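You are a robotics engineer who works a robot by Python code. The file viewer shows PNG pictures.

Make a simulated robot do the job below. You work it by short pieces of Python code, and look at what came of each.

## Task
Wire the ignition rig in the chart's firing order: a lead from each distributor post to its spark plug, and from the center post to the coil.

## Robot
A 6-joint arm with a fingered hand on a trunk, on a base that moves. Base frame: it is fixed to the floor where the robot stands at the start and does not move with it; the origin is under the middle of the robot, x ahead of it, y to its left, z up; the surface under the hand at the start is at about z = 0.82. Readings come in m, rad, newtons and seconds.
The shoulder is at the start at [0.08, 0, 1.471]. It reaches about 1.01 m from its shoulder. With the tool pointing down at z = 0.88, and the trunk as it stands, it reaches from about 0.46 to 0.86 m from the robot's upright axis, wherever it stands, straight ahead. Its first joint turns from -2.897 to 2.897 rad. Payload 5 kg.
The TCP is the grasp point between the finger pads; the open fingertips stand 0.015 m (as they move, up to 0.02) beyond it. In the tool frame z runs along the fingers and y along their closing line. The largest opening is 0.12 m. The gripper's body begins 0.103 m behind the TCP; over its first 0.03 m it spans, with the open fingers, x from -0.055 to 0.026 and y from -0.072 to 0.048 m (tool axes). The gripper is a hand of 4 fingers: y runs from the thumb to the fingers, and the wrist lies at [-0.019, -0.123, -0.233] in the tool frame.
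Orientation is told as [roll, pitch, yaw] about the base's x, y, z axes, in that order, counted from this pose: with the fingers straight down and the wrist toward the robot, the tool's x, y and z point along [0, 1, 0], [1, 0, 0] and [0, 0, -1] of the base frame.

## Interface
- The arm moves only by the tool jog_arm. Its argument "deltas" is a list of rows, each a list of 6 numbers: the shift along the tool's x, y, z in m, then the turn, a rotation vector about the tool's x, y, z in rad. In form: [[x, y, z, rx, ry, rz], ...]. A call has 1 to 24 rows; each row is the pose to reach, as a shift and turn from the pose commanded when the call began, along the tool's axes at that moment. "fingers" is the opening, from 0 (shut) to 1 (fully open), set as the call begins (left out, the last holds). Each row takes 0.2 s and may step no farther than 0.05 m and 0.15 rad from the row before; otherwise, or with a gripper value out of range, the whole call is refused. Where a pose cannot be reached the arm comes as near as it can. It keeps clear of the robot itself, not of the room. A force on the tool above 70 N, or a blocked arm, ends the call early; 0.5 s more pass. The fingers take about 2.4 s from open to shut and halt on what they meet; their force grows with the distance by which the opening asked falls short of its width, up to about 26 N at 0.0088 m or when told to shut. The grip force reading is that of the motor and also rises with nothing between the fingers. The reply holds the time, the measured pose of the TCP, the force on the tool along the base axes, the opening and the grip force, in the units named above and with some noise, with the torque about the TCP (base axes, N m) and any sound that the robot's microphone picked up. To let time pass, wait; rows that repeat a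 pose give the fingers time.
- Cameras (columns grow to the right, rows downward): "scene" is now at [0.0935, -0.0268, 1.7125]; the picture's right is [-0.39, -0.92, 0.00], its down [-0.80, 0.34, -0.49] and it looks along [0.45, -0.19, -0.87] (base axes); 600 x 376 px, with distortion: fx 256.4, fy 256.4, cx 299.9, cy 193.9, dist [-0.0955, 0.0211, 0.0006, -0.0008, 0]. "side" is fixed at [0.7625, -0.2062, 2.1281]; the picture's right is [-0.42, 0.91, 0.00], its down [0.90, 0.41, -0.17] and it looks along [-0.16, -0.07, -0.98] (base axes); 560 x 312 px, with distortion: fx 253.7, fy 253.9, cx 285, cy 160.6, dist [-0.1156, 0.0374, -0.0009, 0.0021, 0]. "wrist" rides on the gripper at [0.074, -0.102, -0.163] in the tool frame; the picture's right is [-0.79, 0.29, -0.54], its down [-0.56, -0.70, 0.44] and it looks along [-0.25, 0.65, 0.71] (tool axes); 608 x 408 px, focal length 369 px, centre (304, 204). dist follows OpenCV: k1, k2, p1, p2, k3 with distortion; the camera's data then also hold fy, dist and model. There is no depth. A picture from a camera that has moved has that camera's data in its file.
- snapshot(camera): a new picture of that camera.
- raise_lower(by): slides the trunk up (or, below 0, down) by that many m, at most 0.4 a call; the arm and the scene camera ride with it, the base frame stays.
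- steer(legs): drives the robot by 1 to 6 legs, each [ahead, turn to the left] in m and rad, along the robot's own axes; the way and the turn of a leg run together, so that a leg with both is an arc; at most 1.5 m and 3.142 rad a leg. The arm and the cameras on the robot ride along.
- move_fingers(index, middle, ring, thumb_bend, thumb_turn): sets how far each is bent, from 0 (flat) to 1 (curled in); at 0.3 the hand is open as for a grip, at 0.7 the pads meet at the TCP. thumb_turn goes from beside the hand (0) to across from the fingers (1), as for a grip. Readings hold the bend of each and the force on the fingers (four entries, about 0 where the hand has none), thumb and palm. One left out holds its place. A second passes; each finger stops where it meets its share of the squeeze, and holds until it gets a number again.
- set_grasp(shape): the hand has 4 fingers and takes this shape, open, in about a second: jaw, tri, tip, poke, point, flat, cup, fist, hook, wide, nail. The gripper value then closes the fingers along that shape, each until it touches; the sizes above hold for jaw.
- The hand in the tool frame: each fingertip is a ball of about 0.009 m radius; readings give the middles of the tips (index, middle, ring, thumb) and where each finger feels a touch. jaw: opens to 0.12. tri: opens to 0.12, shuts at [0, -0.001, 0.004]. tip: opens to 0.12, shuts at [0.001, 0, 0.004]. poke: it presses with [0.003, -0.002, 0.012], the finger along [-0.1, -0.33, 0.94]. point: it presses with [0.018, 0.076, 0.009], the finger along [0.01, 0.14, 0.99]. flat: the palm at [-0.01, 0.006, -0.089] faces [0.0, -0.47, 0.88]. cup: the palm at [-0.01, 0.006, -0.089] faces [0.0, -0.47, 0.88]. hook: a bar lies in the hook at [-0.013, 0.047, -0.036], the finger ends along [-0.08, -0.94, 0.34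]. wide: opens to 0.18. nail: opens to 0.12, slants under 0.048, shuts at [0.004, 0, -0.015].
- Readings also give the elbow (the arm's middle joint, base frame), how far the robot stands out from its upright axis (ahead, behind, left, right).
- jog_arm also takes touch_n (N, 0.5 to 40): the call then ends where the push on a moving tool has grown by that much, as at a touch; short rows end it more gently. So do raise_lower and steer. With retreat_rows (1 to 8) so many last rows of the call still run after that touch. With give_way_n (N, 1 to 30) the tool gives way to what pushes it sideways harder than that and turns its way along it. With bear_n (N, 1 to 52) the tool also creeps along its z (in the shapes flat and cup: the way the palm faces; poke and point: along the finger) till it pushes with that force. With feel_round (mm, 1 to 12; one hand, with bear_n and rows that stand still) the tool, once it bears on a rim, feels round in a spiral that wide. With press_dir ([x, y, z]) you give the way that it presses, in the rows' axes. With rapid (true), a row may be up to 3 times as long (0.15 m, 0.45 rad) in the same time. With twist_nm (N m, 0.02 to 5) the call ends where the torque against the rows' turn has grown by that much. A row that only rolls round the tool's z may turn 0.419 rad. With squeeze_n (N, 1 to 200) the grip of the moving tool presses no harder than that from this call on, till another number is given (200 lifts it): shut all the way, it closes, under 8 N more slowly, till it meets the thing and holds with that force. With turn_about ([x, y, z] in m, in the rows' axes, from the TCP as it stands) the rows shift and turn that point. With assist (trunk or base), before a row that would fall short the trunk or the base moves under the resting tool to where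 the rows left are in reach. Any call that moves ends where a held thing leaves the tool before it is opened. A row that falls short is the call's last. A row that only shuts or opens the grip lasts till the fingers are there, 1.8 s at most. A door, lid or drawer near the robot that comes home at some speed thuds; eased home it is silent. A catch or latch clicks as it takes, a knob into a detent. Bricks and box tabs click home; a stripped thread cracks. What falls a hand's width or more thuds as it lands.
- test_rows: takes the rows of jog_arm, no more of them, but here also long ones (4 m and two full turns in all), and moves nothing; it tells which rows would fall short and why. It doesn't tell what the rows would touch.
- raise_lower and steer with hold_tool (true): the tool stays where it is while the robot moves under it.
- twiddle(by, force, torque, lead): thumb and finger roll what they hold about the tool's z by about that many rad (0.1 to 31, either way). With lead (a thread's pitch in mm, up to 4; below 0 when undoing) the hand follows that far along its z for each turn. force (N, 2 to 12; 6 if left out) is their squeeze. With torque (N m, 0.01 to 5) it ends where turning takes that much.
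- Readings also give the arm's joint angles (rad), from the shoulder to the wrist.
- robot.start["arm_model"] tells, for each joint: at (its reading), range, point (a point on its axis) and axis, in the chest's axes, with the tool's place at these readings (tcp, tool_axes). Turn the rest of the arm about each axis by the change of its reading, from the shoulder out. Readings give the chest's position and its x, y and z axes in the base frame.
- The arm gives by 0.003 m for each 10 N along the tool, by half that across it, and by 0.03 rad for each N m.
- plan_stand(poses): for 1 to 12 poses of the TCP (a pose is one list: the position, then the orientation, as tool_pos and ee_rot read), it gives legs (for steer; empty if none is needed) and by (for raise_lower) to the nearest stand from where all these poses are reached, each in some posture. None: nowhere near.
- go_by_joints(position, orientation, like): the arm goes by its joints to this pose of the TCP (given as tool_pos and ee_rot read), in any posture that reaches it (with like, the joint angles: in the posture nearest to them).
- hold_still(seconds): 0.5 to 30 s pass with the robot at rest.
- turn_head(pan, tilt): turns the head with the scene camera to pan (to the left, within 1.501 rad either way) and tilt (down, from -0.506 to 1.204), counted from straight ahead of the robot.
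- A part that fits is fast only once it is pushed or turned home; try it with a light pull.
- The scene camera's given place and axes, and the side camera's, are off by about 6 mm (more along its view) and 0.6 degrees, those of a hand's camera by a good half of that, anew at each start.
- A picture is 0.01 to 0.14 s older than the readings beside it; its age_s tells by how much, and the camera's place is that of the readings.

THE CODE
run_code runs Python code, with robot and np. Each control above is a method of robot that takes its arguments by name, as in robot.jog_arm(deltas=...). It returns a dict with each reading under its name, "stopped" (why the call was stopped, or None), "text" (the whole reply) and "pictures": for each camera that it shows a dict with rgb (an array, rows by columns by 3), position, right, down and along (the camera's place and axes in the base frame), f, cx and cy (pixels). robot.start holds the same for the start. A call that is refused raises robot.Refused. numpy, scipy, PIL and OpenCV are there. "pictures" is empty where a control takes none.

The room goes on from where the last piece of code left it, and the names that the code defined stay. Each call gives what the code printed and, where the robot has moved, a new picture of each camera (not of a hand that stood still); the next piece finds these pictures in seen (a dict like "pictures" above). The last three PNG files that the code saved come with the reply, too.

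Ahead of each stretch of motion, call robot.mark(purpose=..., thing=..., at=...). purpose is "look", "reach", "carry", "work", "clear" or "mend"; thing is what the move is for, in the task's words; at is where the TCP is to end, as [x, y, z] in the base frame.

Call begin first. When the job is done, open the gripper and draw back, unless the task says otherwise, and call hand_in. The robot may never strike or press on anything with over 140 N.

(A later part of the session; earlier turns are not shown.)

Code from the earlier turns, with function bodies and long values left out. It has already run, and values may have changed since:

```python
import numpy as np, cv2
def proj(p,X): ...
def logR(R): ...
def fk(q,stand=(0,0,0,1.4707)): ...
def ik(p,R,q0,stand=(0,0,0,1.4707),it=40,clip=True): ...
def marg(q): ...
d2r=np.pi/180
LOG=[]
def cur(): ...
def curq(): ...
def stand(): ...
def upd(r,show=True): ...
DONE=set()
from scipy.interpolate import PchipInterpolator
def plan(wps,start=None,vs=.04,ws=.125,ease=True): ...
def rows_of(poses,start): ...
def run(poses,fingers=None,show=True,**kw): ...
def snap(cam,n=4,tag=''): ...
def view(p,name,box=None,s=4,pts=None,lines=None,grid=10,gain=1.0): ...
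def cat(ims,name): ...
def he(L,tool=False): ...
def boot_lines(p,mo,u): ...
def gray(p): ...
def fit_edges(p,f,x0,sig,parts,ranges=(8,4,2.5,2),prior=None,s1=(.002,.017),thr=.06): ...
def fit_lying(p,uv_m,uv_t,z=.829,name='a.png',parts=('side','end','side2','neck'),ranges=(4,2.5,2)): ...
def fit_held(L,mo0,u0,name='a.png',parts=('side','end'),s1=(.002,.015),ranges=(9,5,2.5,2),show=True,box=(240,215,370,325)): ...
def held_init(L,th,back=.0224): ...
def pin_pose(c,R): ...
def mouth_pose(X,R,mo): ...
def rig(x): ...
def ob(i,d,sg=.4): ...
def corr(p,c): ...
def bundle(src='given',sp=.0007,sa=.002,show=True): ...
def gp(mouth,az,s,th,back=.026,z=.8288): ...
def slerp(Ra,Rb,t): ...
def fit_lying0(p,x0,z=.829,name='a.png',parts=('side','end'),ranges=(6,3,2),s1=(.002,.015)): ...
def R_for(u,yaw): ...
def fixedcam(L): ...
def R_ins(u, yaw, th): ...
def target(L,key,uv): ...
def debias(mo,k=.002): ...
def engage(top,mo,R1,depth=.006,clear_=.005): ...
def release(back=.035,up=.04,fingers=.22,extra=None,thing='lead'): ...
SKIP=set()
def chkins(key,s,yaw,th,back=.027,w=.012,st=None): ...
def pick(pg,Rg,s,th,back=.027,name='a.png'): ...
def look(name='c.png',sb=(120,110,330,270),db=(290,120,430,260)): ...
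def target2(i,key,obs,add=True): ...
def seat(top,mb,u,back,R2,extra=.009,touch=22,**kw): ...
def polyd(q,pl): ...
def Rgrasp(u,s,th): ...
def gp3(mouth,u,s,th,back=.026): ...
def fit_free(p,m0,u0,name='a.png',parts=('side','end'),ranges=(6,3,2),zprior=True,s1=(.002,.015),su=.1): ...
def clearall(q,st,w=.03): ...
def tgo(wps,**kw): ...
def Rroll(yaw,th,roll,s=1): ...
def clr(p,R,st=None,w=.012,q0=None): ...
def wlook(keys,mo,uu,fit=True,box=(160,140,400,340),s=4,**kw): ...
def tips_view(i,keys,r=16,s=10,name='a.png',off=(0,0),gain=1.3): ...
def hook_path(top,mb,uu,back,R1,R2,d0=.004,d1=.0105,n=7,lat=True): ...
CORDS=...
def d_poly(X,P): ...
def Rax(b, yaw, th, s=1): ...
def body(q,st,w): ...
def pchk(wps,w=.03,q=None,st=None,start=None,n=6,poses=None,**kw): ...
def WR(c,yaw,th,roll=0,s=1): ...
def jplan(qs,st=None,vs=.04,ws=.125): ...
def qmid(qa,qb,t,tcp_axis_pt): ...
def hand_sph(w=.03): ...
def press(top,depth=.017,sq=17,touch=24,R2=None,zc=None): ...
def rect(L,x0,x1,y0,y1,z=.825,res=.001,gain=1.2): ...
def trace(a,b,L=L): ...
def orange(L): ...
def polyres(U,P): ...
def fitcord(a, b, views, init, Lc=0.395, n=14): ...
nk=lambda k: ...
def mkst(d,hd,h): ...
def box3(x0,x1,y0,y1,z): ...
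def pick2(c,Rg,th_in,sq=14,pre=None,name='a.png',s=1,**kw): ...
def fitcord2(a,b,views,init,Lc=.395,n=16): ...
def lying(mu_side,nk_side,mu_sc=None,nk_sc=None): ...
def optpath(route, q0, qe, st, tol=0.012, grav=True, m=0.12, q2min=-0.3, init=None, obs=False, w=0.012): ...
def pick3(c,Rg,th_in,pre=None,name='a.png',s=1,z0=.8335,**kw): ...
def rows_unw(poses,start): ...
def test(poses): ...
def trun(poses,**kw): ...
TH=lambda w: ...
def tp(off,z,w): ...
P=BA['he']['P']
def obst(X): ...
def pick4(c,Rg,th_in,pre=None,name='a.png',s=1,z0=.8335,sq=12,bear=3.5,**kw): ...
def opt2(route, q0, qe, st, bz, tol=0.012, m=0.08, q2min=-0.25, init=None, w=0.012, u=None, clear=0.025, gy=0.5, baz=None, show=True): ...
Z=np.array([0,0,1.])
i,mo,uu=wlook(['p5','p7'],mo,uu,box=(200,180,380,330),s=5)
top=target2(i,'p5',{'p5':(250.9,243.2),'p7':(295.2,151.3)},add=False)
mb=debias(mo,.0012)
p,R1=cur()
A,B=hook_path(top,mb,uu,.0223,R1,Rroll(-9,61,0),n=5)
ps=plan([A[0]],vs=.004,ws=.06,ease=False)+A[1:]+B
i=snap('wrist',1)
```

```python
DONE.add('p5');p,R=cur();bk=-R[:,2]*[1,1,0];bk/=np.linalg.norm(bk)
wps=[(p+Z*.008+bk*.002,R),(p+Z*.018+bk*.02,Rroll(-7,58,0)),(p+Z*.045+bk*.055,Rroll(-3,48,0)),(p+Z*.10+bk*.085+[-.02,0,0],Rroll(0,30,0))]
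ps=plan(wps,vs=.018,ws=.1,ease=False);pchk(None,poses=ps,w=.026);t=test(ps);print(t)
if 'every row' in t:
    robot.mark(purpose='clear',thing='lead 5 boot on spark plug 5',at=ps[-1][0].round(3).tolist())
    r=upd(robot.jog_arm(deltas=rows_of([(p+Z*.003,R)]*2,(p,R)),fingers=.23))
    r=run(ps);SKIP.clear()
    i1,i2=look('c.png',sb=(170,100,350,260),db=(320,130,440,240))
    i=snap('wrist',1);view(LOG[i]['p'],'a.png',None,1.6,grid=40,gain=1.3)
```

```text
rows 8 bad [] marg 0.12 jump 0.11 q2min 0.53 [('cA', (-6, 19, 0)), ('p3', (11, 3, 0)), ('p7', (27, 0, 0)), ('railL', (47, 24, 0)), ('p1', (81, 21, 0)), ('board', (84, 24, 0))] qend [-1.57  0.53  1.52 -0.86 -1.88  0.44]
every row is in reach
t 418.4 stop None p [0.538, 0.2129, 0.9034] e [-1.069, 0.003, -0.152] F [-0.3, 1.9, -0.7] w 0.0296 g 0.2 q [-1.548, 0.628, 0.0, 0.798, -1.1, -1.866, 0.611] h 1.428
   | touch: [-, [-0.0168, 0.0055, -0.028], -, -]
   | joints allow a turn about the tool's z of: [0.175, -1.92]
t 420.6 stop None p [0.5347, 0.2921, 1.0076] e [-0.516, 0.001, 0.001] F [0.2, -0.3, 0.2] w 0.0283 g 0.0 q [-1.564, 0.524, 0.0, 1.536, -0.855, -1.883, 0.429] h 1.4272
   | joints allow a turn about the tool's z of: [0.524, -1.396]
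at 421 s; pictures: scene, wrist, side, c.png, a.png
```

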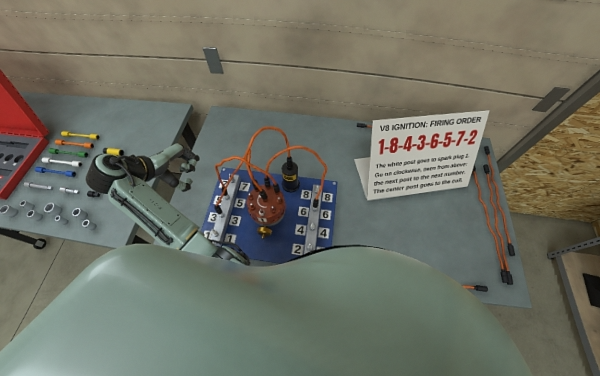

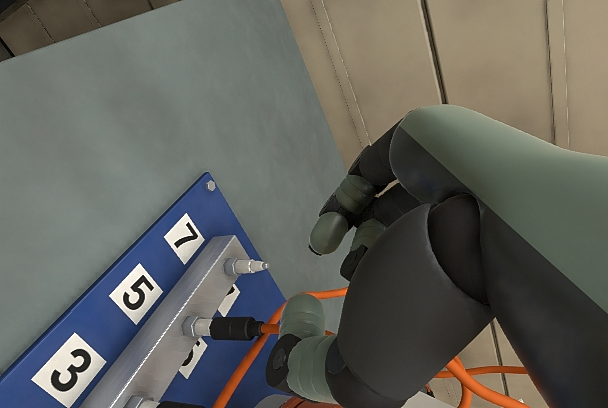

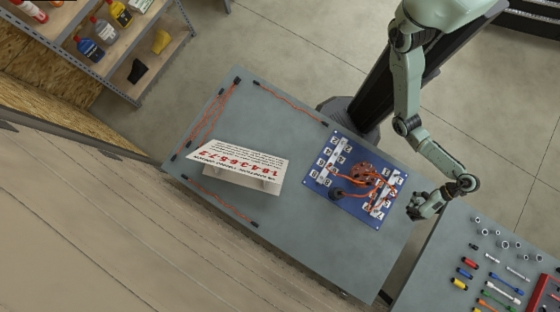

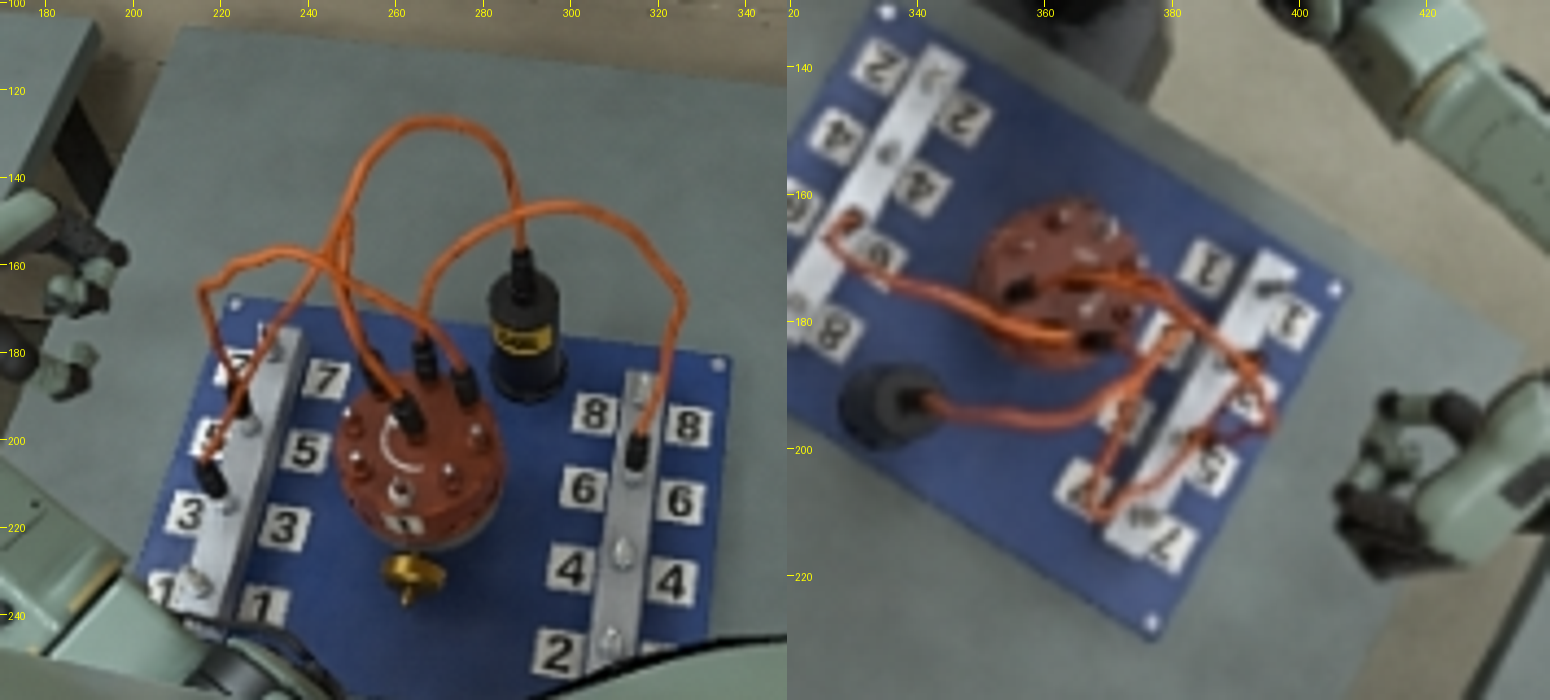

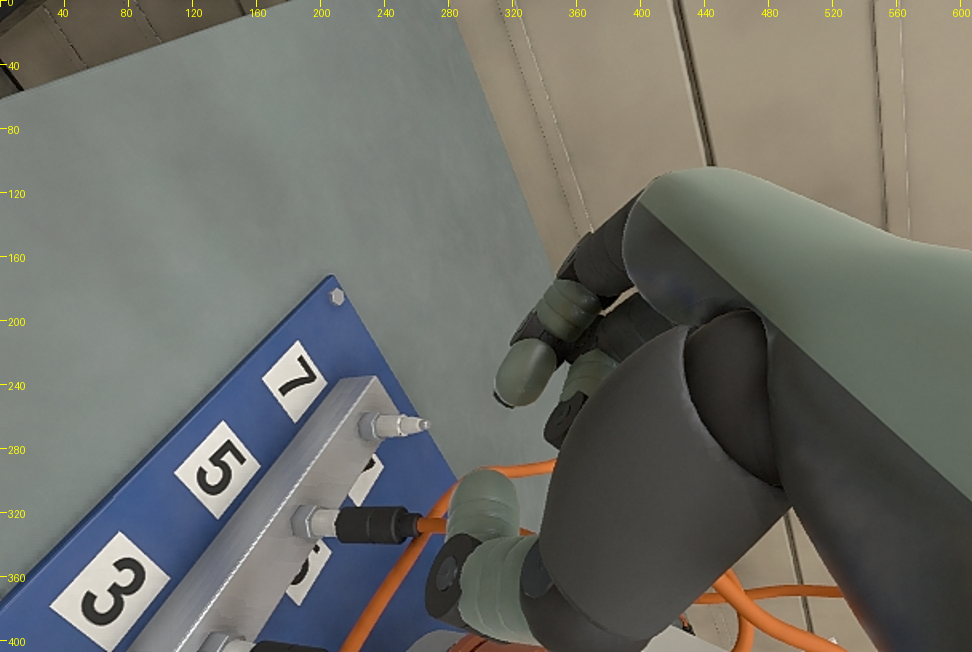

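```python
S=fixedcam(LOG[i1]);D=fixedcam(LOG[i2])
CORDS['H']=fitcord2(nk('d5'),nk('p5'),[(S,[(268,174),(255,166),(243,159),(233,157),(222,160),(216,165),(219,177)],.002),(D,[(365,172.5),(376,173.5),(384,180),(392,188),(396,196),(390,198)],.003)],[[.48,.07,1.05],[.48,.14,1.09],[.52,.22,1.06]])
CORDS['B']=fitcord2(nk('dc'),nk('coil'),[(S,[(251,178),(246,163),(249,147),(256,133),(268,127.5),(281,131),(287,143)],.002),(D,[(376,175),(381,181),(377,189),(366,195),(353,195)],.003)],CORDS['B'][1:-1])
CORDS['A']=fitcord2(nk('p3'),nk('d3'),[(S,[(226,187),(236,170),(245,156),(248,149),(249,165),(254,178)],.002),(D,[(384,199),(376,206),(369,210.5),(371,200),(375,189)],.003)],CORDS['A'][1:-1])
for k in 'HBA': print(k,CORDS[k][::2].round(3).tolist())
a=view(LOG[i1]['p'],None,(445,255,530,315),8);b=view(LOG[i2]['p'],None,(225,65,335,135),7);cat([a,b],'a.png')
```

```text
cost 12.9
cost 11.2
cost 16.3
H [[0.51, 0.039, 1.009], [0.502, 0.05, 1.062], [0.5, 0.079, 1.108], [0.517, 0.124, 1.128], [0.529, 0.173, 1.108], [0.537, 0.208, 1.067], [0.541, 0.219, 1.014], [0.54, 0.223, 0.959]]
B [[0.483, 0.075, 1.015], [0.491, 0.1, 1.061], [0.516, 0.112, 1.105], [0.556, 0.101, 1.137], [0.597, 0.073, 1.149], [0.618, 0.032, 1.128], [0.622, 0.01, 1.083], [0.616, 0.004, 1.03]]
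A [[0.47, 0.235, 0.932], [0.521, 0.221, 0.929], [0.571, 0.202, 0.934], [0.612, 0.175, 0.952], [0.634, 0.147, 0.989], [0.619, 0.13, 1.035], [0.573, 0.121, 1.055], [0.531, 0.11, 1.031]]
at 421 s; pictures: a.png
```

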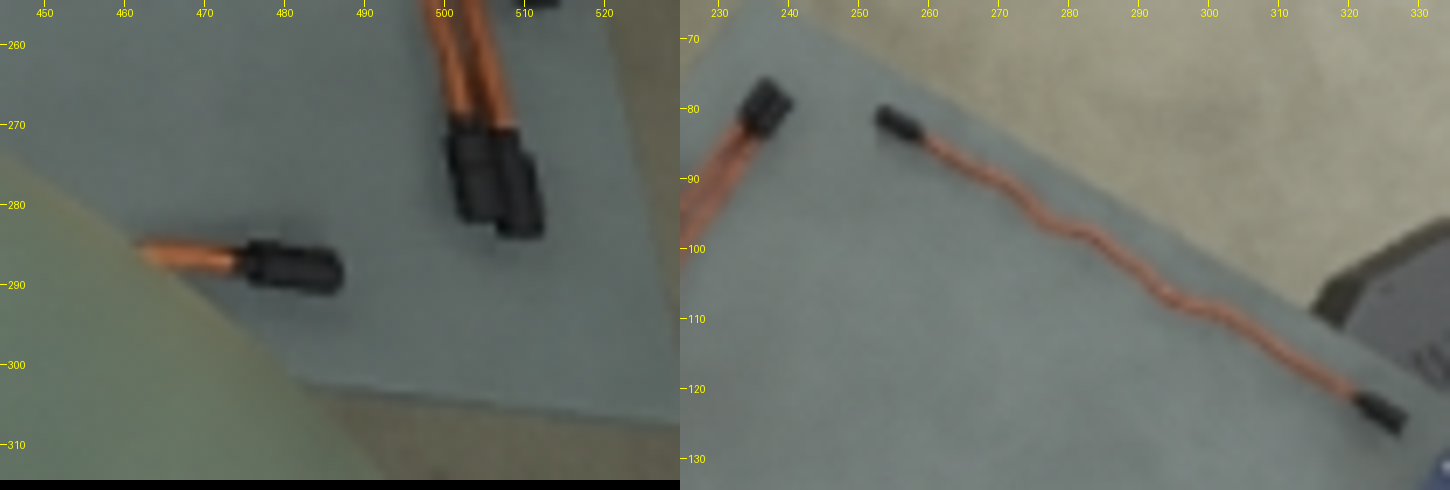

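```python
m,u=lying((252.6,80.6),(258.8,83.7),(486.8,288.8),(474,287));az=np.arctan2(u[1],u[0])/d2r;c=m-.027*u
st=stand();q0=curq()
pre=WR(np.r_[c[:2],.868],az-90,-18)
qe,e=ik(*pre,[0.5,.78,.6,-.7,-1.59,2.66],st);print(qe.round(2),e)
g=WR(np.r_[c[:2],.829],az-90,-18,2);print(ik(*g,qe,st))
Q=opt2([[.42,.30,1.08],[.37,.12,1.12],[.37,-.08,1.12],[.36,-.30,1.06],[.29,-.52,.96]],q0,qe,st,None,tol=.03,m=.05,w=.034,clear=.04,q2min=-.2)
poses=jplan(Q,vs=.045,ws=.135);pchk(None,poses=poses,w=.034);t=test(poses);print(t)
```

```text
[ 0.2257 -0.6473  0.829 ] az -97 len 0.042
[ 0.46  0.43  1.23 -0.71 -1.79  2.18] 1.202215671087975e-08
(array([ 0.4541,  0.4561,  1.0676, -0.7191, -1.7082,  2.2694]), np.float64(2.520273270490556e-08))
[-1.9   0.34  1.78 -1.36 -1.88  0.33] [0.42  0.299 1.08 ] boot [ 0.03  0.81 -0.58] g [ 0.65 -0.35  0.68] yaw 11
[-1.9   0.04  2.02 -1.86 -1.95  0.27] [0.372 0.12  1.12 ] boot [ 0.46  0.6  -0.65] g [ 0.67 -0.63  0.39] yaw 1
[-1.41 -0.15  2.04 -2.06 -1.96  0.43] [ 0.372 -0.081  1.12 ] boot [ 0.8   0.15 -0.58] g [ 0.57 -0.79  0.23] yaw -24
[-0.6  -0.08  1.86 -1.85 -1.86  0.86] [ 0.359 -0.302  1.06 ] boot [ 0.87 -0.29 -0.39] g [ 0.4  -0.83  0.38] yaw -74
[ 0.08  0.18  1.57 -1.34 -1.78  1.49] [ 0.29  -0.519  0.96 ] boot [ 0.72 -0.69  0.1 ] g [-0.04 -0.62  0.78] yaw -142
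rows 33 bad [] marg 0.05 jump 0.17 q2min -0.15 [('p6', (20, 16, 16)), ('dc', (23, 15, 15)), ('cC', (24, 16, 16)), ('d1', (28, 16, 13)), ('d7', (29, 16, 14)), ('d2', (29, 16, 14))] qend [ 0.46  0.43  1.23 -0.71 -1.79  2.18]
every row is in reach
at 421 s; pictures: scene, wrist, side
```

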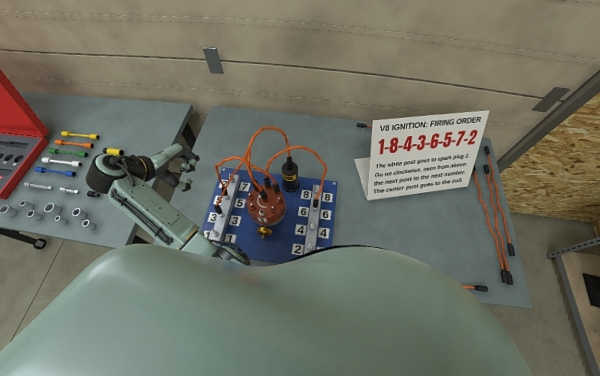

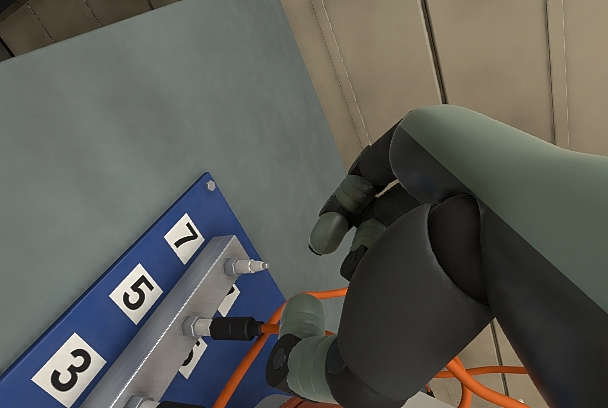

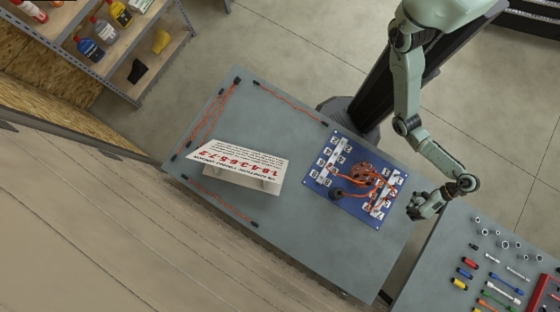

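```python
for h in (1.52,1.535,1.55):
    s2=(*st[:3],h)
    for th in (-18,-13): print(h,th,[np.round(x,3) for x in ik(*WR(np.r_[c[:2],.825],az-90,th,2),qe,s2)])
s2=(*st[:3],1.545)
qe,e=ik(*WR(np.r_[c[:2],.868],az-90,-15),qe,s2)
Q=opt2([[.42,.27,1.16],[.35,.09,1.17],[.35,-.11,1.15],[.34,-.32,1.07],[.28,-.52,.96]],q0,qe,s2,[(-.6,.5)]*5,tol=.03,m=.05,w=.034,clear=.06,q2min=-.2,gy=.65)
poses=jplan(Q,s2,vs=.045,ws=.135);pchk(None,poses=poses,w=.034,st=s2)
```

```text
1.52 -18 [array([ 0.454,  0.619,  0.473, -0.727, -1.382,  2.554]), np.float64(0.0)]
1.52 -13 [array([ 0.472,  0.733,  0.266, -0.687, -1.341,  2.538]), np.float64(0.0)]
1.535 -18 [array([ 0.454,  0.75 ,  0.156, -0.754, -1.243,  2.68 ]), np.float64(0.074)]
1.535 -13 [array([ 0.472,  0.908,  0.035, -0.721, -1.151,  2.693]), np.float64(0.011)]
1.55 -18 [array([ 0.454,  0.908,  0.035, -0.791, -1.076,  2.827]), np.float64(0.015)]
1.55 -13 [array([ 0.472,  0.587,  0.535, -0.632, -1.425,  2.446]), np.float64(0.107)]
[-1.74  0.23  2.06 -0.88 -1.87  0.07] [0.42 0.27 1.16] boot [-0.39  0.8  -0.45] g [ 0.54 -0.03  0.84] yaw 24
[-1.71 -0.14  2.52 -0.95 -1.96 -0.21] [0.354 0.09  1.168] boot [-0.44  0.7  -0.57] g [0.66 0.07 0.75] yaw 27
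[-1.07 -0.2   2.5  -0.99 -1.96 -0.16] [ 0.373 -0.114  1.151] boot [ 0.09  0.79 -0.61] g [0.69 0.1  0.72] yaw -14
[-0.33 -0.08  2.08 -1.04 -1.89  0.47] [ 0.34 -0.32  1.07] boot [ 0.85  0.17 -0.5 ] g [ 0.58 -0.13  0.8 ] yaw -77
[ 0.22  0.21  1.42 -0.93 -1.71  1.39] [ 0.28 -0.52  0.96] boot [ 0.72 -0.69 -0.07] g [ 0.16 -0.26  0.95] yaw -135
rows 38 bad [] marg 0.05 jump 0.17 q2min -0.2 [('table', (38, 24, 37)), ('cH', (87, 20, 9)), ('cB', (112, 20, 8)), ('cC', (113, 16, 20)), ('dc', (122, 0, 9)), ('d5', (135, 20, 10))] qend [ 0.48  0.56  0.68 -0.66 -1.48  2.41]
at 421 s; pictures: none, as the robot has not moved
```

```python
t7=P['d7']+[0,0,.0025];SKIP.add('d7')
def ikb(pr,stt,seeds):
    best=None
    for s in seeds:
        q,e=ik(*pr,s,stt)
        if e<1e-3 and (best is None or marg(q)>marg(best)):best=q
    return best
seeds=[[-.3,.1,1.5,1.2,-1.9,-2.8],[0,.1,1.6,1.3,-1.5,-2.],[-.3,.1,1.6,1.0,-1.2,-1.5]]
for yaw in (95,105,115,125,135,145):
    pr=pin_pose(t7+[0,0,.010],Rroll(yaw,66,0));line=[]
    for d,h in [(.034,1.50),(.034,1.555),(-.04,1.50),(-.04,1.555)]:
        stt=mkst(d,-34.5,h);qs=[ikb(pin_pose(t7+[0,0,z],Rroll(yaw,66,0)),stt,seeds) for z in (.01,.045)]
        line.append([None if q is None else (round(float(marg(q)),2),round(float(q[1]),2)) for q in qs])
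    q=ikb(pr,mkst(-.04,-34.5,1.555),seeds);cl=None
    if q is not None:
        X,rad=body(q,mkst(-.04,-34.5,1.555),.012);cl=sorted([(k,round(float((v-rad).min())*1000)) for k,v in obst(X).items()],key=lambda kv:kv[1])[:3]
    print(yaw,cl,line)
SKIP.clear()
```

```text
95 [('dc', 5), ('d1', 10), ('cB', 10)] [[(0.43, -0.43), (0.38, -0.42)], [(0.26, -0.41), (0.37, -0.42)], [(0.44, -0.25), (0.51, -0.24)], [(0.27, -0.24), (0.38, -0.25)]]
105 [('d2', 9), ('dc', 10), ('d1', 10)] [[(0.34, -0.34), (0.43, -0.34)], [(0.19, -0.33), (0.29, -0.34)], [(0.35, -0.17), (0.45, -0.16)], [(0.2, -0.16), (0.29, -0.17)]]
115 [('d2', 5), ('d1', 14), ('dc', 16)] [[(0.29, -0.25), (0.38, -0.24)], [(0.14, -0.24), (0.23, -0.25)], [(0.28, -0.07), (0.38, -0.07)], [(0.13, -0.07), (0.23, -0.07)]]
125 [('d2', 4), ('d5', 16), ('dc', 18)] [[(0.24, -0.16), (0.27, -0.15)], [(0.08, -0.15), (0.18, -0.16)], [(0.22, 0.02), (0.23, 0.03)], [(0.06, 0.03), (0.16, 0.02)]]
135 None [[(0.14, -0.06), (0.11, -0.05)], [(0.03, -0.06), (0.13, -0.06)], [(0.11, 0.12), (0.08, 0.12)], [None, (0.09, 0.12)]]
145 None [[(0.0, 0.03), None], [None, (0.02, 0.03)], [None, None], [None, None]]
at 421 s; pictures: none, as the robot has not moved
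```

```python
s2=(*st[:3],1.50)
qe,e=ik(*WR(np.r_[c[:2],.868],az-90,-17),[.46,.55,.8,-.7,-1.5,2.4],s2)
Q=opt2([[.43,.25,1.12],[.37,.07,1.13],[.37,-.12,1.11],[.34,-.32,1.04],[.28,-.52,.95]],q0,qe,s2,[(-.6,.5)]*5,tol=.03,m=.05,w=.034,clear=.05,q2min=-.2,gy=.65)
poses=jplan(Q,s2,vs=.045,ws=.135);pchk(None,poses=poses,w=.034,st=s2)
uD=np.array([np.sin(73*d2r),0,np.cos(73*d2r)])
qp,e=ik(*WR(np.r_[c[:2],.86],az-90,-17),qe,s2)
route=[[.27,-.58,.95],[.33,-.48,1.08],[.36,-.37,1.2],[.36,-.25,1.31],[.34,-.08,1.35],[.335,.1,1.35],[.37,.28,1.34],[.43,.41,1.29]]
init=[[.45,.3,1.4,-.5,-1.8,1.9],[.45,.15,1.9,0,-1.85,1.1],[.5,.2,2.15,.6,-1.86,.3],[.55,.17,2.37,1.3,-1.87,0],[.4,.04,2.45,1.7,-1.89,0],[-.3,.1,2.45,1.6,-1.89,-.1],[-.94,.32,2.2,1.3,-1.77,-.4],[-1.17,.5,1.8,1.13,-1.63,-.57]]
QD=opt2(route,qp,None,s2,[(-.15,.45)]*8,tol=.012,m=.08,init=init,u=uD,q2min=-.2,gy=.6,baz=[None]*7+[(97,10)])
pd=jplan(QD,s2);pchk(None,poses=pd,w=.012,st=s2,q=qp)
```

```text
[-1.66  0.29  2.   -0.71 -1.92 -0.74] [0.44  0.254 1.115] boot [-0.81  0.15 -0.57] g [0.65 0.47 0.6 ] yaw 55
[-1.47  0.46  1.68 -1.19 -1.95 -1.03] [0.542 0.145 1.181] boot [-0.72  0.04 -0.69] g [0.73 0.67 0.1 ] yaw 17
[-0.83  0.06  1.92 -1.25 -1.91 -0.95] [ 0.436 -0.206  1.1  ] boot [-0.57  0.42 -0.71] g [ 0.74  0.68 -0.  ] yaw -28
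[-0.39  0.04  1.76 -1.41 -1.89  0.52] [ 0.358 -0.345  1.039] boot [ 0.7  -0.07 -0.71] g [ 0.76 -0.36  0.54] yaw -77
[ 0.13  0.27  1.28 -1.21 -1.8   1.36] [ 0.28 -0.52  0.95] boot [ 0.69 -0.68 -0.23] g [ 0.3  -0.5   0.81] yaw -129
rows 51 bad [] marg 0.06 jump 0.13 q2min 0.04 [('cB', (-17, 10, 17)), ('cC', (-11, 9, 20)), ('cH', (27, 24, 12)), ('table', (38, 24, 50)), ('coil', (54, 1, 18)), ('d5', (60, 10, 19))] qend [ 0.47  0.47  0.96 -0.68 -1.62  2.32]
[ 0.62  0.3   1.59 -0.17 -1.79  1.62] [ 0.27 -0.58  0.95] boot [ 0.39 -0.91 -0.15] g [-0.11  0.47  0.88] yaw -162
[ 0.71  0.18  2.07  0.37 -1.91  0.95] [ 0.33 -0.48  1.08] boot [ 0.92 -0.32  0.22] g [-0.45  0.56  0.7 ] yaw -100
[ 0.76  0.14  2.36  0.9  -1.93  0.45] [ 0.36 -0.37  1.2 ] boot [0.74 0.5  0.45] g [-0.69  0.1   0.71] yaw -53
[ 0.76  0.21  2.48  1.53 -1.93  0.27] [ 0.36 -0.25  1.31] boot [0.1  0.91 0.41] g [-0.64 -0.36  0.68] yaw -16
[ 0.34  0.23  2.49  1.97 -1.93  0.2 ] [ 0.34 -0.08  1.35] boot [-0.68  0.65  0.34] g [-0.55 -0.55  0.63] yaw 33
[-0.41  0.25  2.39  1.87 -1.86  0.09] [0.335 0.1   1.35 ] boot [-0.94  0.08  0.34] g [-0.54 -0.6   0.59] yaw 70
[-0.93  0.4   2.09  1.56 -1.72 -0.1 ] [0.37 0.28 1.34] boot [-0.94 -0.11  0.32] g [-0.52 -0.6   0.61] yaw 82
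[-1.14  0.54  1.78  1.24 -1.58 -0.41] [0.43 0.41 1.29] boot [-0.99 -0.04  0.14] g [-0.37 -0.57  0.74] yaw 87
rows 49 bad [] marg 0.08 jump 0.15 q2min 0.14 [('table', (36, 24, 0)), ('cH', (100, 33, 48)), ('cB', (117, 33, 48)), ('dc', (141, 33, 45)), ('d5', (163, 33, 44)), ('d3', (166, 33, 48))] qend [-1.14  0.54  1.78  1.24 -1.58 -0.41]
at 421 s; pictures: none, as the robot has not moved
```

```python
init=[[-1.74,.23,2.06,-.88,-1.87,.2],[-1.6,-.14,2.45,-1.1,-1.95,.1],[-1.07,-.19,2.4,-1.2,-1.95,.2],[-.33,-.08,2.08,-1.1,-1.89,.7],[.22,.21,1.42,-.93,-1.71,1.5]]
Q=opt2([[.43,.25,1.13],[.37,.07,1.15],[.38,-.12,1.13],[.35,-.32,1.05],[.28,-.52,.95]],q0,qe,s2,None,tol=.035,m=.05,w=.034,clear=.06,q2min=-.2,init=init)
poses=jplan(Q,s2,vs=.045,ws=.135);pchk(None,poses=poses,w=.034,st=s2)
```

```text
[-1.82  0.25  1.89 -1.29 -1.89  0.36] [0.43 0.25 1.13] boot [ 0.06  0.84 -0.54] g [ 0.61 -0.32  0.73] yaw 6
[-1.84 -0.1   2.15 -1.68 -1.96  0.36] [0.374 0.07  1.149] boot [ 0.38  0.68 -0.63] g [ 0.66 -0.54  0.51] yaw -2
[-1.28 -0.2   2.09 -1.75 -1.96  0.6 ] [ 0.383 -0.121  1.13 ] boot [ 0.78  0.3  -0.54] g [ 0.57 -0.68  0.46] yaw -37
[-0.52 -0.08  1.82 -1.55 -1.91  1.1 ] [ 0.35  -0.321  1.05 ] boot [ 0.92 -0.27 -0.28] g [ 0.32 -0.71  0.63] yaw -93
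[ 0.12  0.19  1.4  -1.17 -1.76  1.7 ] [ 0.28  -0.519  0.95 ] boot [ 0.65 -0.75  0.14] g [-0.07 -0.5   0.86] yaw -146
rows 31 bad [] marg 0.05 jump 0.15 q2min -0.2 [('cC', (37, 16, 16)), ('table', (38, 24, 30)), ('cH', (49, 16, 13)), ('dc', (53, 16, 13)), ('d5', (58, 16, 13)), ('cB', (65, 16, 12))] qend [ 0.47  0.47  0.96 -0.68 -1.62  2.32]
at 421 s; pictures: none, as the robot has not moved
```

```python
robot.mark(purpose='reach',thing='lead for post 7',at=[round(c[0],3),round(c[1],3),.815])
r=upd(robot.raise_lower(by=1.50-stand()[3]))
poses=jplan([curq()]+Q[1:],vs=.045,ws=.135)
r=trun(poses,fingers=.28)
iw=snap('wrist',2);view(LOG[iw]['p'],'b.png',None,1.6,grid=40)
m,u=fit_free(he(LOG[iw]),m,u,'a.png',ranges=(16,8,4,2))
```

```text
t 422.1 stop None p [0.535, 0.2926, 1.0784] e [-0.517, 0.002, -0.001] F [0.9, 0.5, -1.1] w 0.0283 g 0.0 q [-1.564, 0.525, 0.0, 1.532, -0.857, -1.885, 0.431] h 1.4993
t 425.7 stop None p [0.3618, -0.2594, 1.0846] e [-0.653, -0.805, -1.254] F [-0.4, 0.2, -0.6] w 0.0332 g 0.1 q [-0.794, -0.14, 0.0, 1.943, -1.658, -1.941, 0.888] h 1.5011
   | joints allow a turn about the tool's z of: [0.175, -1.92]
t 429.3 stop None p [0.2268, -0.6196, 0.8571] e [0.299, -0.001, 3.023] F [0.2, 0.4, 1.6] w 0.0332 g 0.0 q [0.466, 0.464, 0.0, 0.986, -0.679, -1.637, 2.313] h 1.5011
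   | joints allow a turn about the tool's z of: [0.873, -4.887]
mouth [ 0.2269 -0.6486  0.8288] az -97.7 pitch 1.1 (25, 25, 0.1)
at 429 s; pictures: scene, wrist, side, b.png, a.png
```

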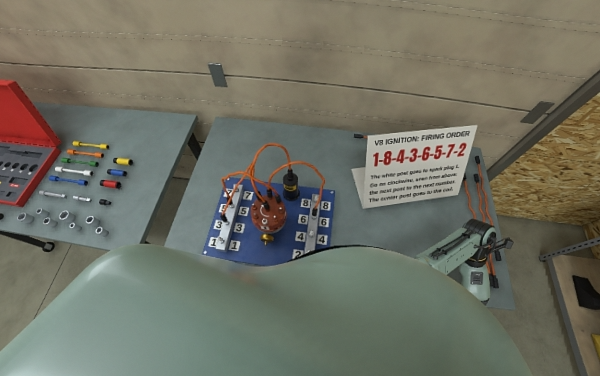

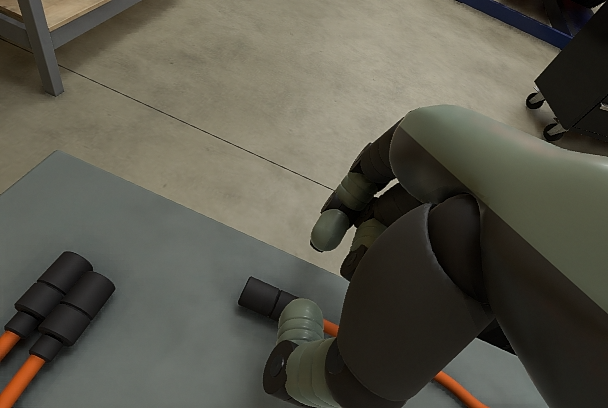

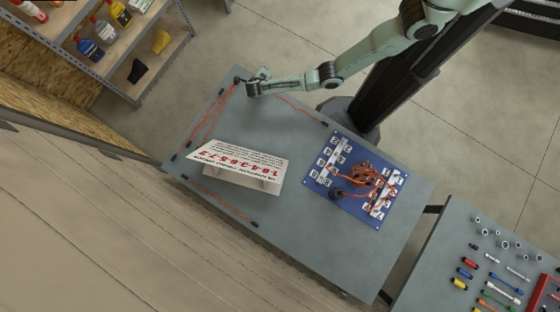

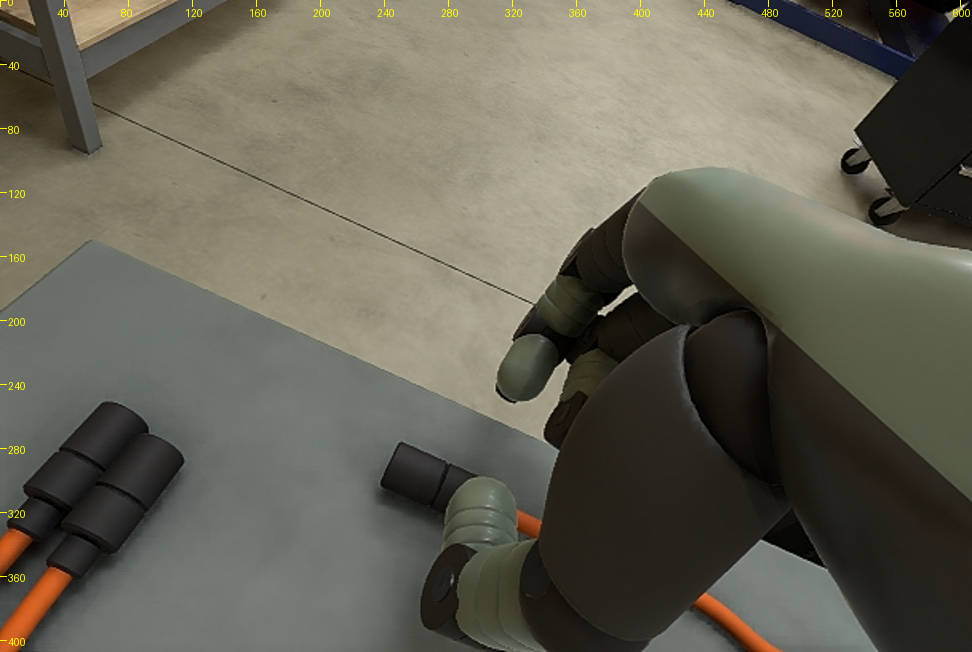

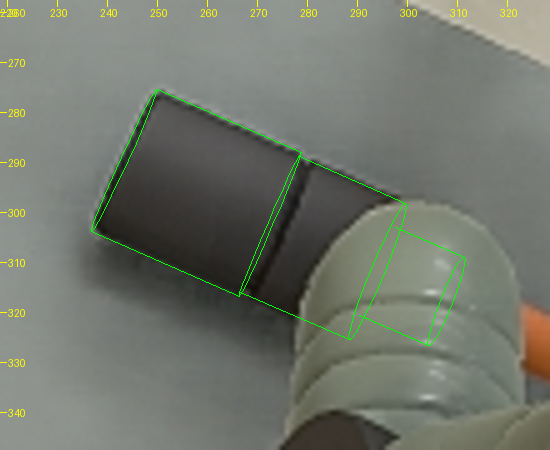

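```python
az=np.arctan2(u[1],u[0])/d2r
Rg=Rroll(az-90,-19,2)
mo,uu=pick4(m-.0275*u,Rg,71,sq=12)
```

```text
touch True [[0.204, -0.6179, 0.831], [0.2571, -0.6248, 0.8319]] F [0.1, 0.4, 0.2] [None, None, None, [-0.0024, -0.0288, -0.0073]]
t 434.6 stop None p [0.229, -0.6238, 0.8153] e [0.331, -0.035, 3.004] F [0.5, 1.2, 4.3] w 0.0103 g 11.8 q [0.449, 0.56, 0.0, 0.663, -0.721, -1.487, 2.496] h 1.4998
   | mean force: [0.62, 0.51, 3.97]
   | touch: [[0.0052, 0.0059, -0.0148], -, -, [0.0016, -0.0118, -0.0157]]
   | joints allow a turn about the tool's z of: [0.349, -1.745]
held mouth [ 0.0272 -0.004  -0.0041] u [ 0.9312 -0.0521  0.3609] th 68.8 uy -3.0 back 0.0259 off [-0.0012  0.0004  0.003 ] (20, 25, 0.1)
at 435 s; pictures: scene, wrist, side, a.png
```

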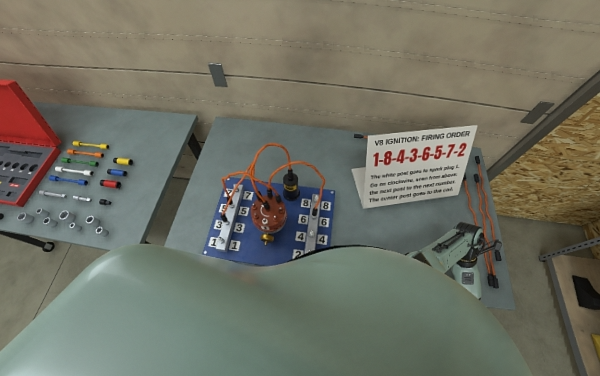

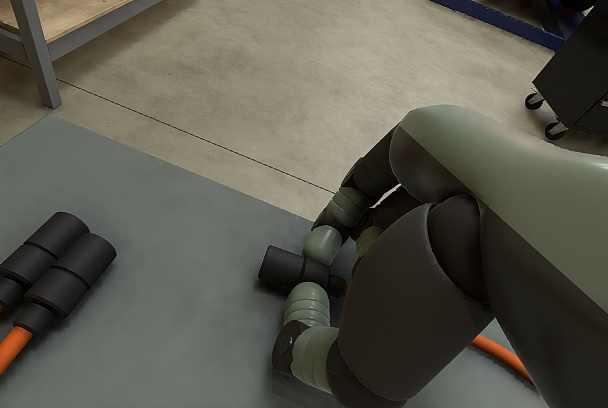

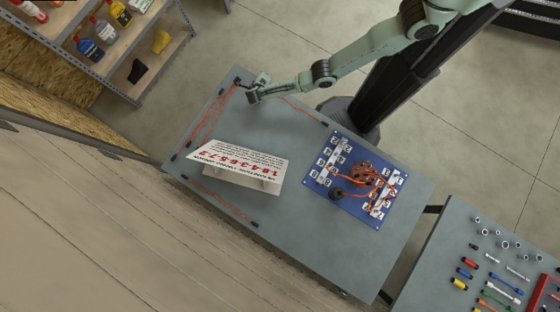

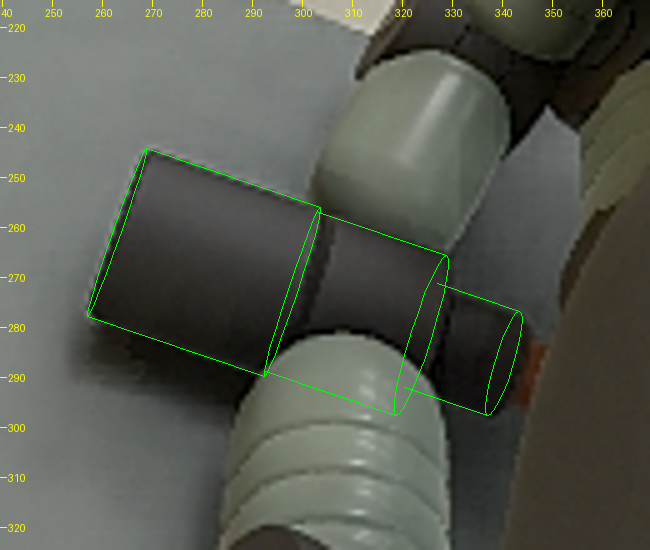

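```python
def jramp(qs,n,r0=5,r1=5,st=None,wr=.28):
    st=st or stand();qs=np.array(qs);PR=[fk(q,st)[:2] for q in qs]
    seg=[max(np.linalg.norm(PR[i+1][0]-PR[i][0])/.04,np.abs(qs[i+1]-qs[i]).max()/.125,1e-3) for i in range(len(qs)-1)]
    s=np.r_[0,np.cumsum(seg)];f=PchipInterpolator(s,qs);u=np.linspace(0,s[-1],400);F=[fk(q,st)[:2] for q in f(u)]
    c=np.r_[0,np.cumsum([max(np.linalg.norm(F[i+1][0]-F[i][0]),wr*np.linalg.norm(logR(F[i][1].T@F[i+1][1])),1e-7) for i in range(399)])]
    w=np.array([min(1,(k+.5)/r0,(n-k-.5)/r1) for k in range(n)])
    out=[fk(q,st)[:2] for q in f(np.interp(np.cumsum(w)/w.sum()*c[-1],c,u))];out=[(np.array(a),np.array(b)) for a,b in out]
    al=[F[0]]+out;print('max step',round(max(np.linalg.norm(al[i+1][0]-al[i][0]) for i in range(n)),3),round(max(np.linalg.norm(logR(al[i][1].T@al[i+1][1])) for i in range(n)),3))
    return out
st=stand();q0=curq();p,R=cur();qp,e=ik(p+[0,0,.03],R,q0,st)
route=[[.245,-.605,.95],[.29,-.54,1.09],[.33,-.42,1.20],[.345,-.27,1.285],[.335,-.10,1.35],[.33,.09,1.355],[.365,.27,1.34],[.425,.40,1.30]]
QD=opt2(route,qp,None,st,[(-.15,.45)]*8,tol=.012,m=.08,init=QD[1:],q2min=-.2,gy=.6,baz=[None]*7+[(97,10)])
pa=[(p+[0,0,z],R) for z in (.004,.013,.028)]+jramp(QD[:5],27,1,3);pb=jramp(QD[4:],24,5,5)
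pchk(None,poses=pa+pb,w=.012);t=test(pa+pb);print(t)
```

```text
[ 0.65  0.32  1.55 -0.22 -1.76  1.76] [ 0.245 -0.605  0.95 ] boot [ 0.29 -0.94 -0.15] g [-0.15  0.44  0.88] yaw -171
[ 0.8   0.23  2.02  0.31 -1.88  1.13] [ 0.29 -0.54  1.09] boot [ 0.84 -0.51  0.2 ] g [-0.44  0.58  0.68] yaw -116
[ 0.86  0.17  2.3   0.87 -1.93  0.61] [ 0.33 -0.42  1.2 ] boot [0.83 0.33 0.45] g [-0.73  0.21  0.65] yaw -66
[ 0.84  0.14  2.45  1.49 -1.93  0.32] [ 0.345 -0.27   1.285] boot [0.23 0.86 0.45] g [-0.74 -0.26  0.62] yaw -26
[ 0.44  0.22  2.49  1.98 -1.92  0.23] [ 0.335 -0.1    1.35 ] boot [-0.62  0.72  0.3 ] g [-0.59 -0.54  0.6 ] yaw 25
[-0.36  0.24  2.42  1.89 -1.85  0.12] [0.33  0.09  1.355] boot [-0.96  0.12  0.27] g [-0.55 -0.6   0.58] yaw 67
[-0.91  0.38  2.13  1.57 -1.72 -0.08] [0.365 0.27  1.34 ] boot [-0.96 -0.09  0.25] g [-0.53 -0.6   0.6 ] yaw 80
[-1.13  0.53  1.83  1.26 -1.59 -0.39] [0.425 0.4   1.3  ] boot [-1.   -0.04  0.04] g [-0.36 -0.58  0.73] yaw 87
max step 0.028 0.129
max step 0.042 0.15
rows 54 bad [] marg 0.08 jump 0.17 q2min 0.14 [('table', (5, 24, 0)), ('cH', (101, 33, 53)), ('cB', (119, 33, 52)), ('dc', (141, 33, 49)), ('d5', (163, 33, 48)), ('d3', (167, 33, 51))] qend [-1.13  0.53  1.83  1.26 -1.59 -0.39]
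every row is in reach
at 435 s; pictures: scene, wrist, side
```

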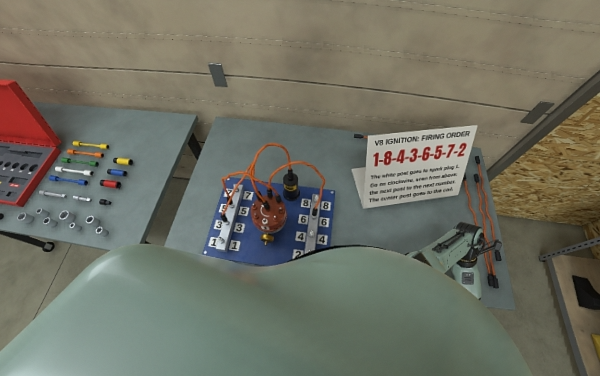

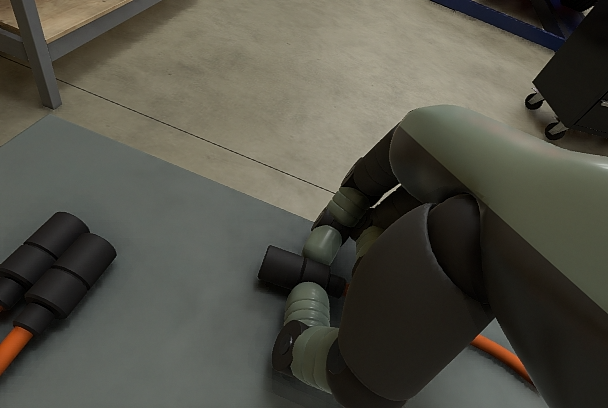

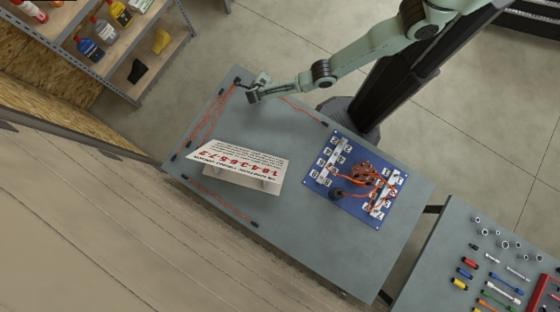

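```python
route[3]=[.335,-.26,1.266];route[2]=[.325,-.41,1.205];route[4]=[.335,-.12,1.345]
QD=opt2(route,qp,None,st,[(-.15,.45)]*8,tol=.012,m=.08,init=QD[1:],q2min=-.2,gy=.6,baz=[None]*7+[(97,10)],show=False)
pa=[(p+[0,0,z],R) for z in (.004,.013,.028)]+jramp(QD[:5],27,1,3);pb=jramp(QD[4:],24,4.5,4.5,wr=.32)
robot.mark(purpose='carry',thing='lead 7 to its distributor post',at=pin_pose(t7+[0,0,.01],Rroll(125,66,0))[0].round(3).tolist())
r=trun(pa)
i=snap('wrist',1);mo,uu,im=fit_held(LOG[i],mo,uu,'a.png')
```

```text
max step 0.028 0.129
max step 0.044 0.136
t 438.1 stop None p [0.2936, -0.5373, 1.0707] e [0.585, 0.623, -2.025] F [-0.1, -0.5, 0.0] w 0.0097 g 12.9 q [0.813, 0.223, 0.0, 2.011, 0.323, -1.862, 1.114] h 1.4998
   | touch: [[0.0043, 0.0056, -0.0148], -, -, [0.0039, -0.0097, -0.0166]]
   | joints allow a turn about the tool's z of: [0.175, -2.618]
t 441.5 stop None p [0.3437, -0.2512, 1.2516] e [0.871, -0.272, -0.463] F [-0.1, 0.0, -0.1] w 0.0108 g 12.0 q [0.881, 0.052, 0.0, 2.468, 1.487, -1.936, 0.236] h 1.4998
   | touch: [[0.0062, 0.006, -0.0151], -, -, [0.0045, -0.0118, -0.0158]]
   | joints allow a turn about the tool's z of: [0.175, -1.047]
held mouth [ 0.0298 -0.0029 -0.0079] u [ 0.989  -0.026   0.1458] th 81.6 uy -1.5 back 0.0259 off [-0.0006  0.0004  0.0042] (25, 25, 0.16)
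at 442 s; pictures: scene, wrist, side, a.png
```

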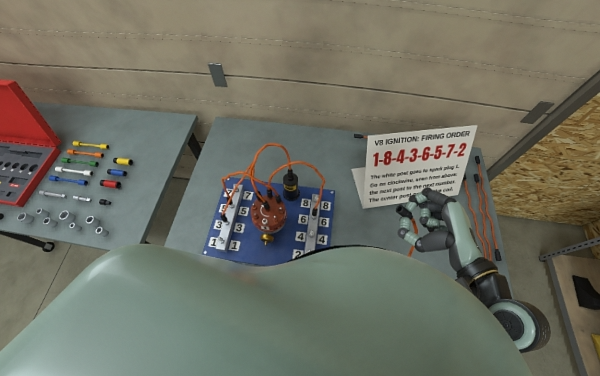

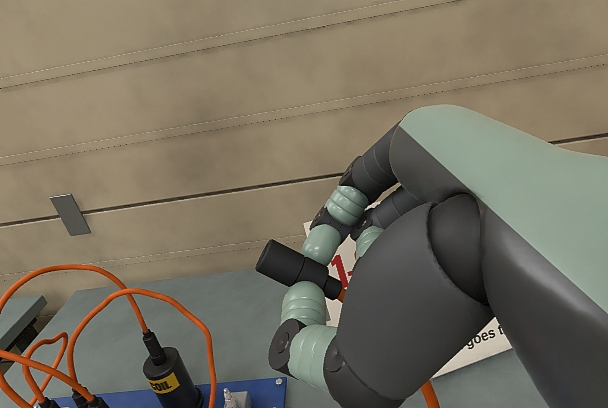

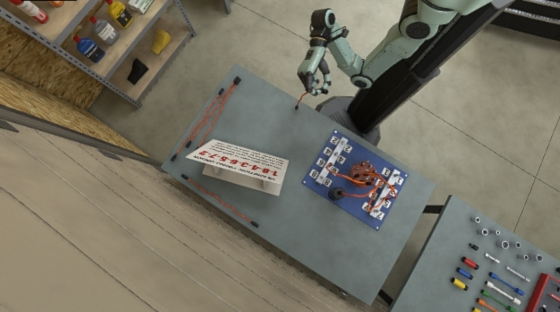

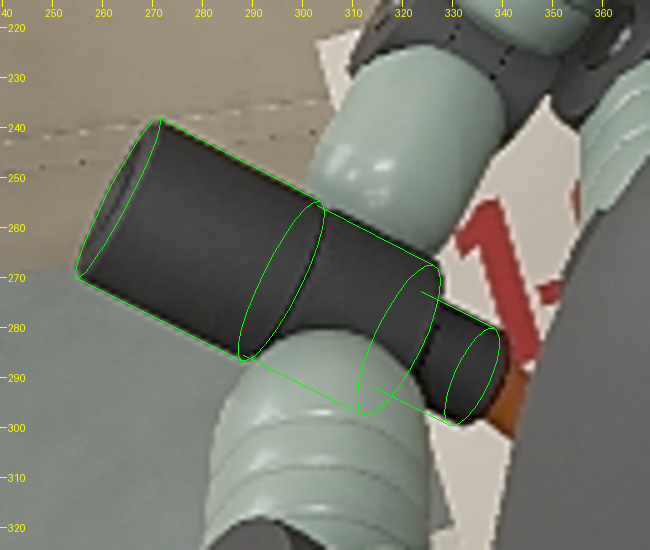

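```python
ims=[]
for k in range(3):
    r_=robot.snapshot(camera='side');ims.append(view(r_['pictures']['side'],None,(275,60,345,135),7,grid=10))
cat(ims,'b.png');i1=snap('scene',1);view(LOG[i1]['p'],'c.png',(370,180,470,280),7)
p,R=cur();D=fixedcam(LOG[i2]);nkp=p+R@(mo-.042*uu);print(nkp,R@uu,proj(D,np.array([nkp,np.r_[nkp[:2],.83]])))
```

```text
[ 0.3339 -0.2668  1.2512] [0.1526 0.7604 0.6313] [[317.9978  90.1149]
 [307.7658 124.8862]]
at 445 s; pictures: b.png, c.png
```

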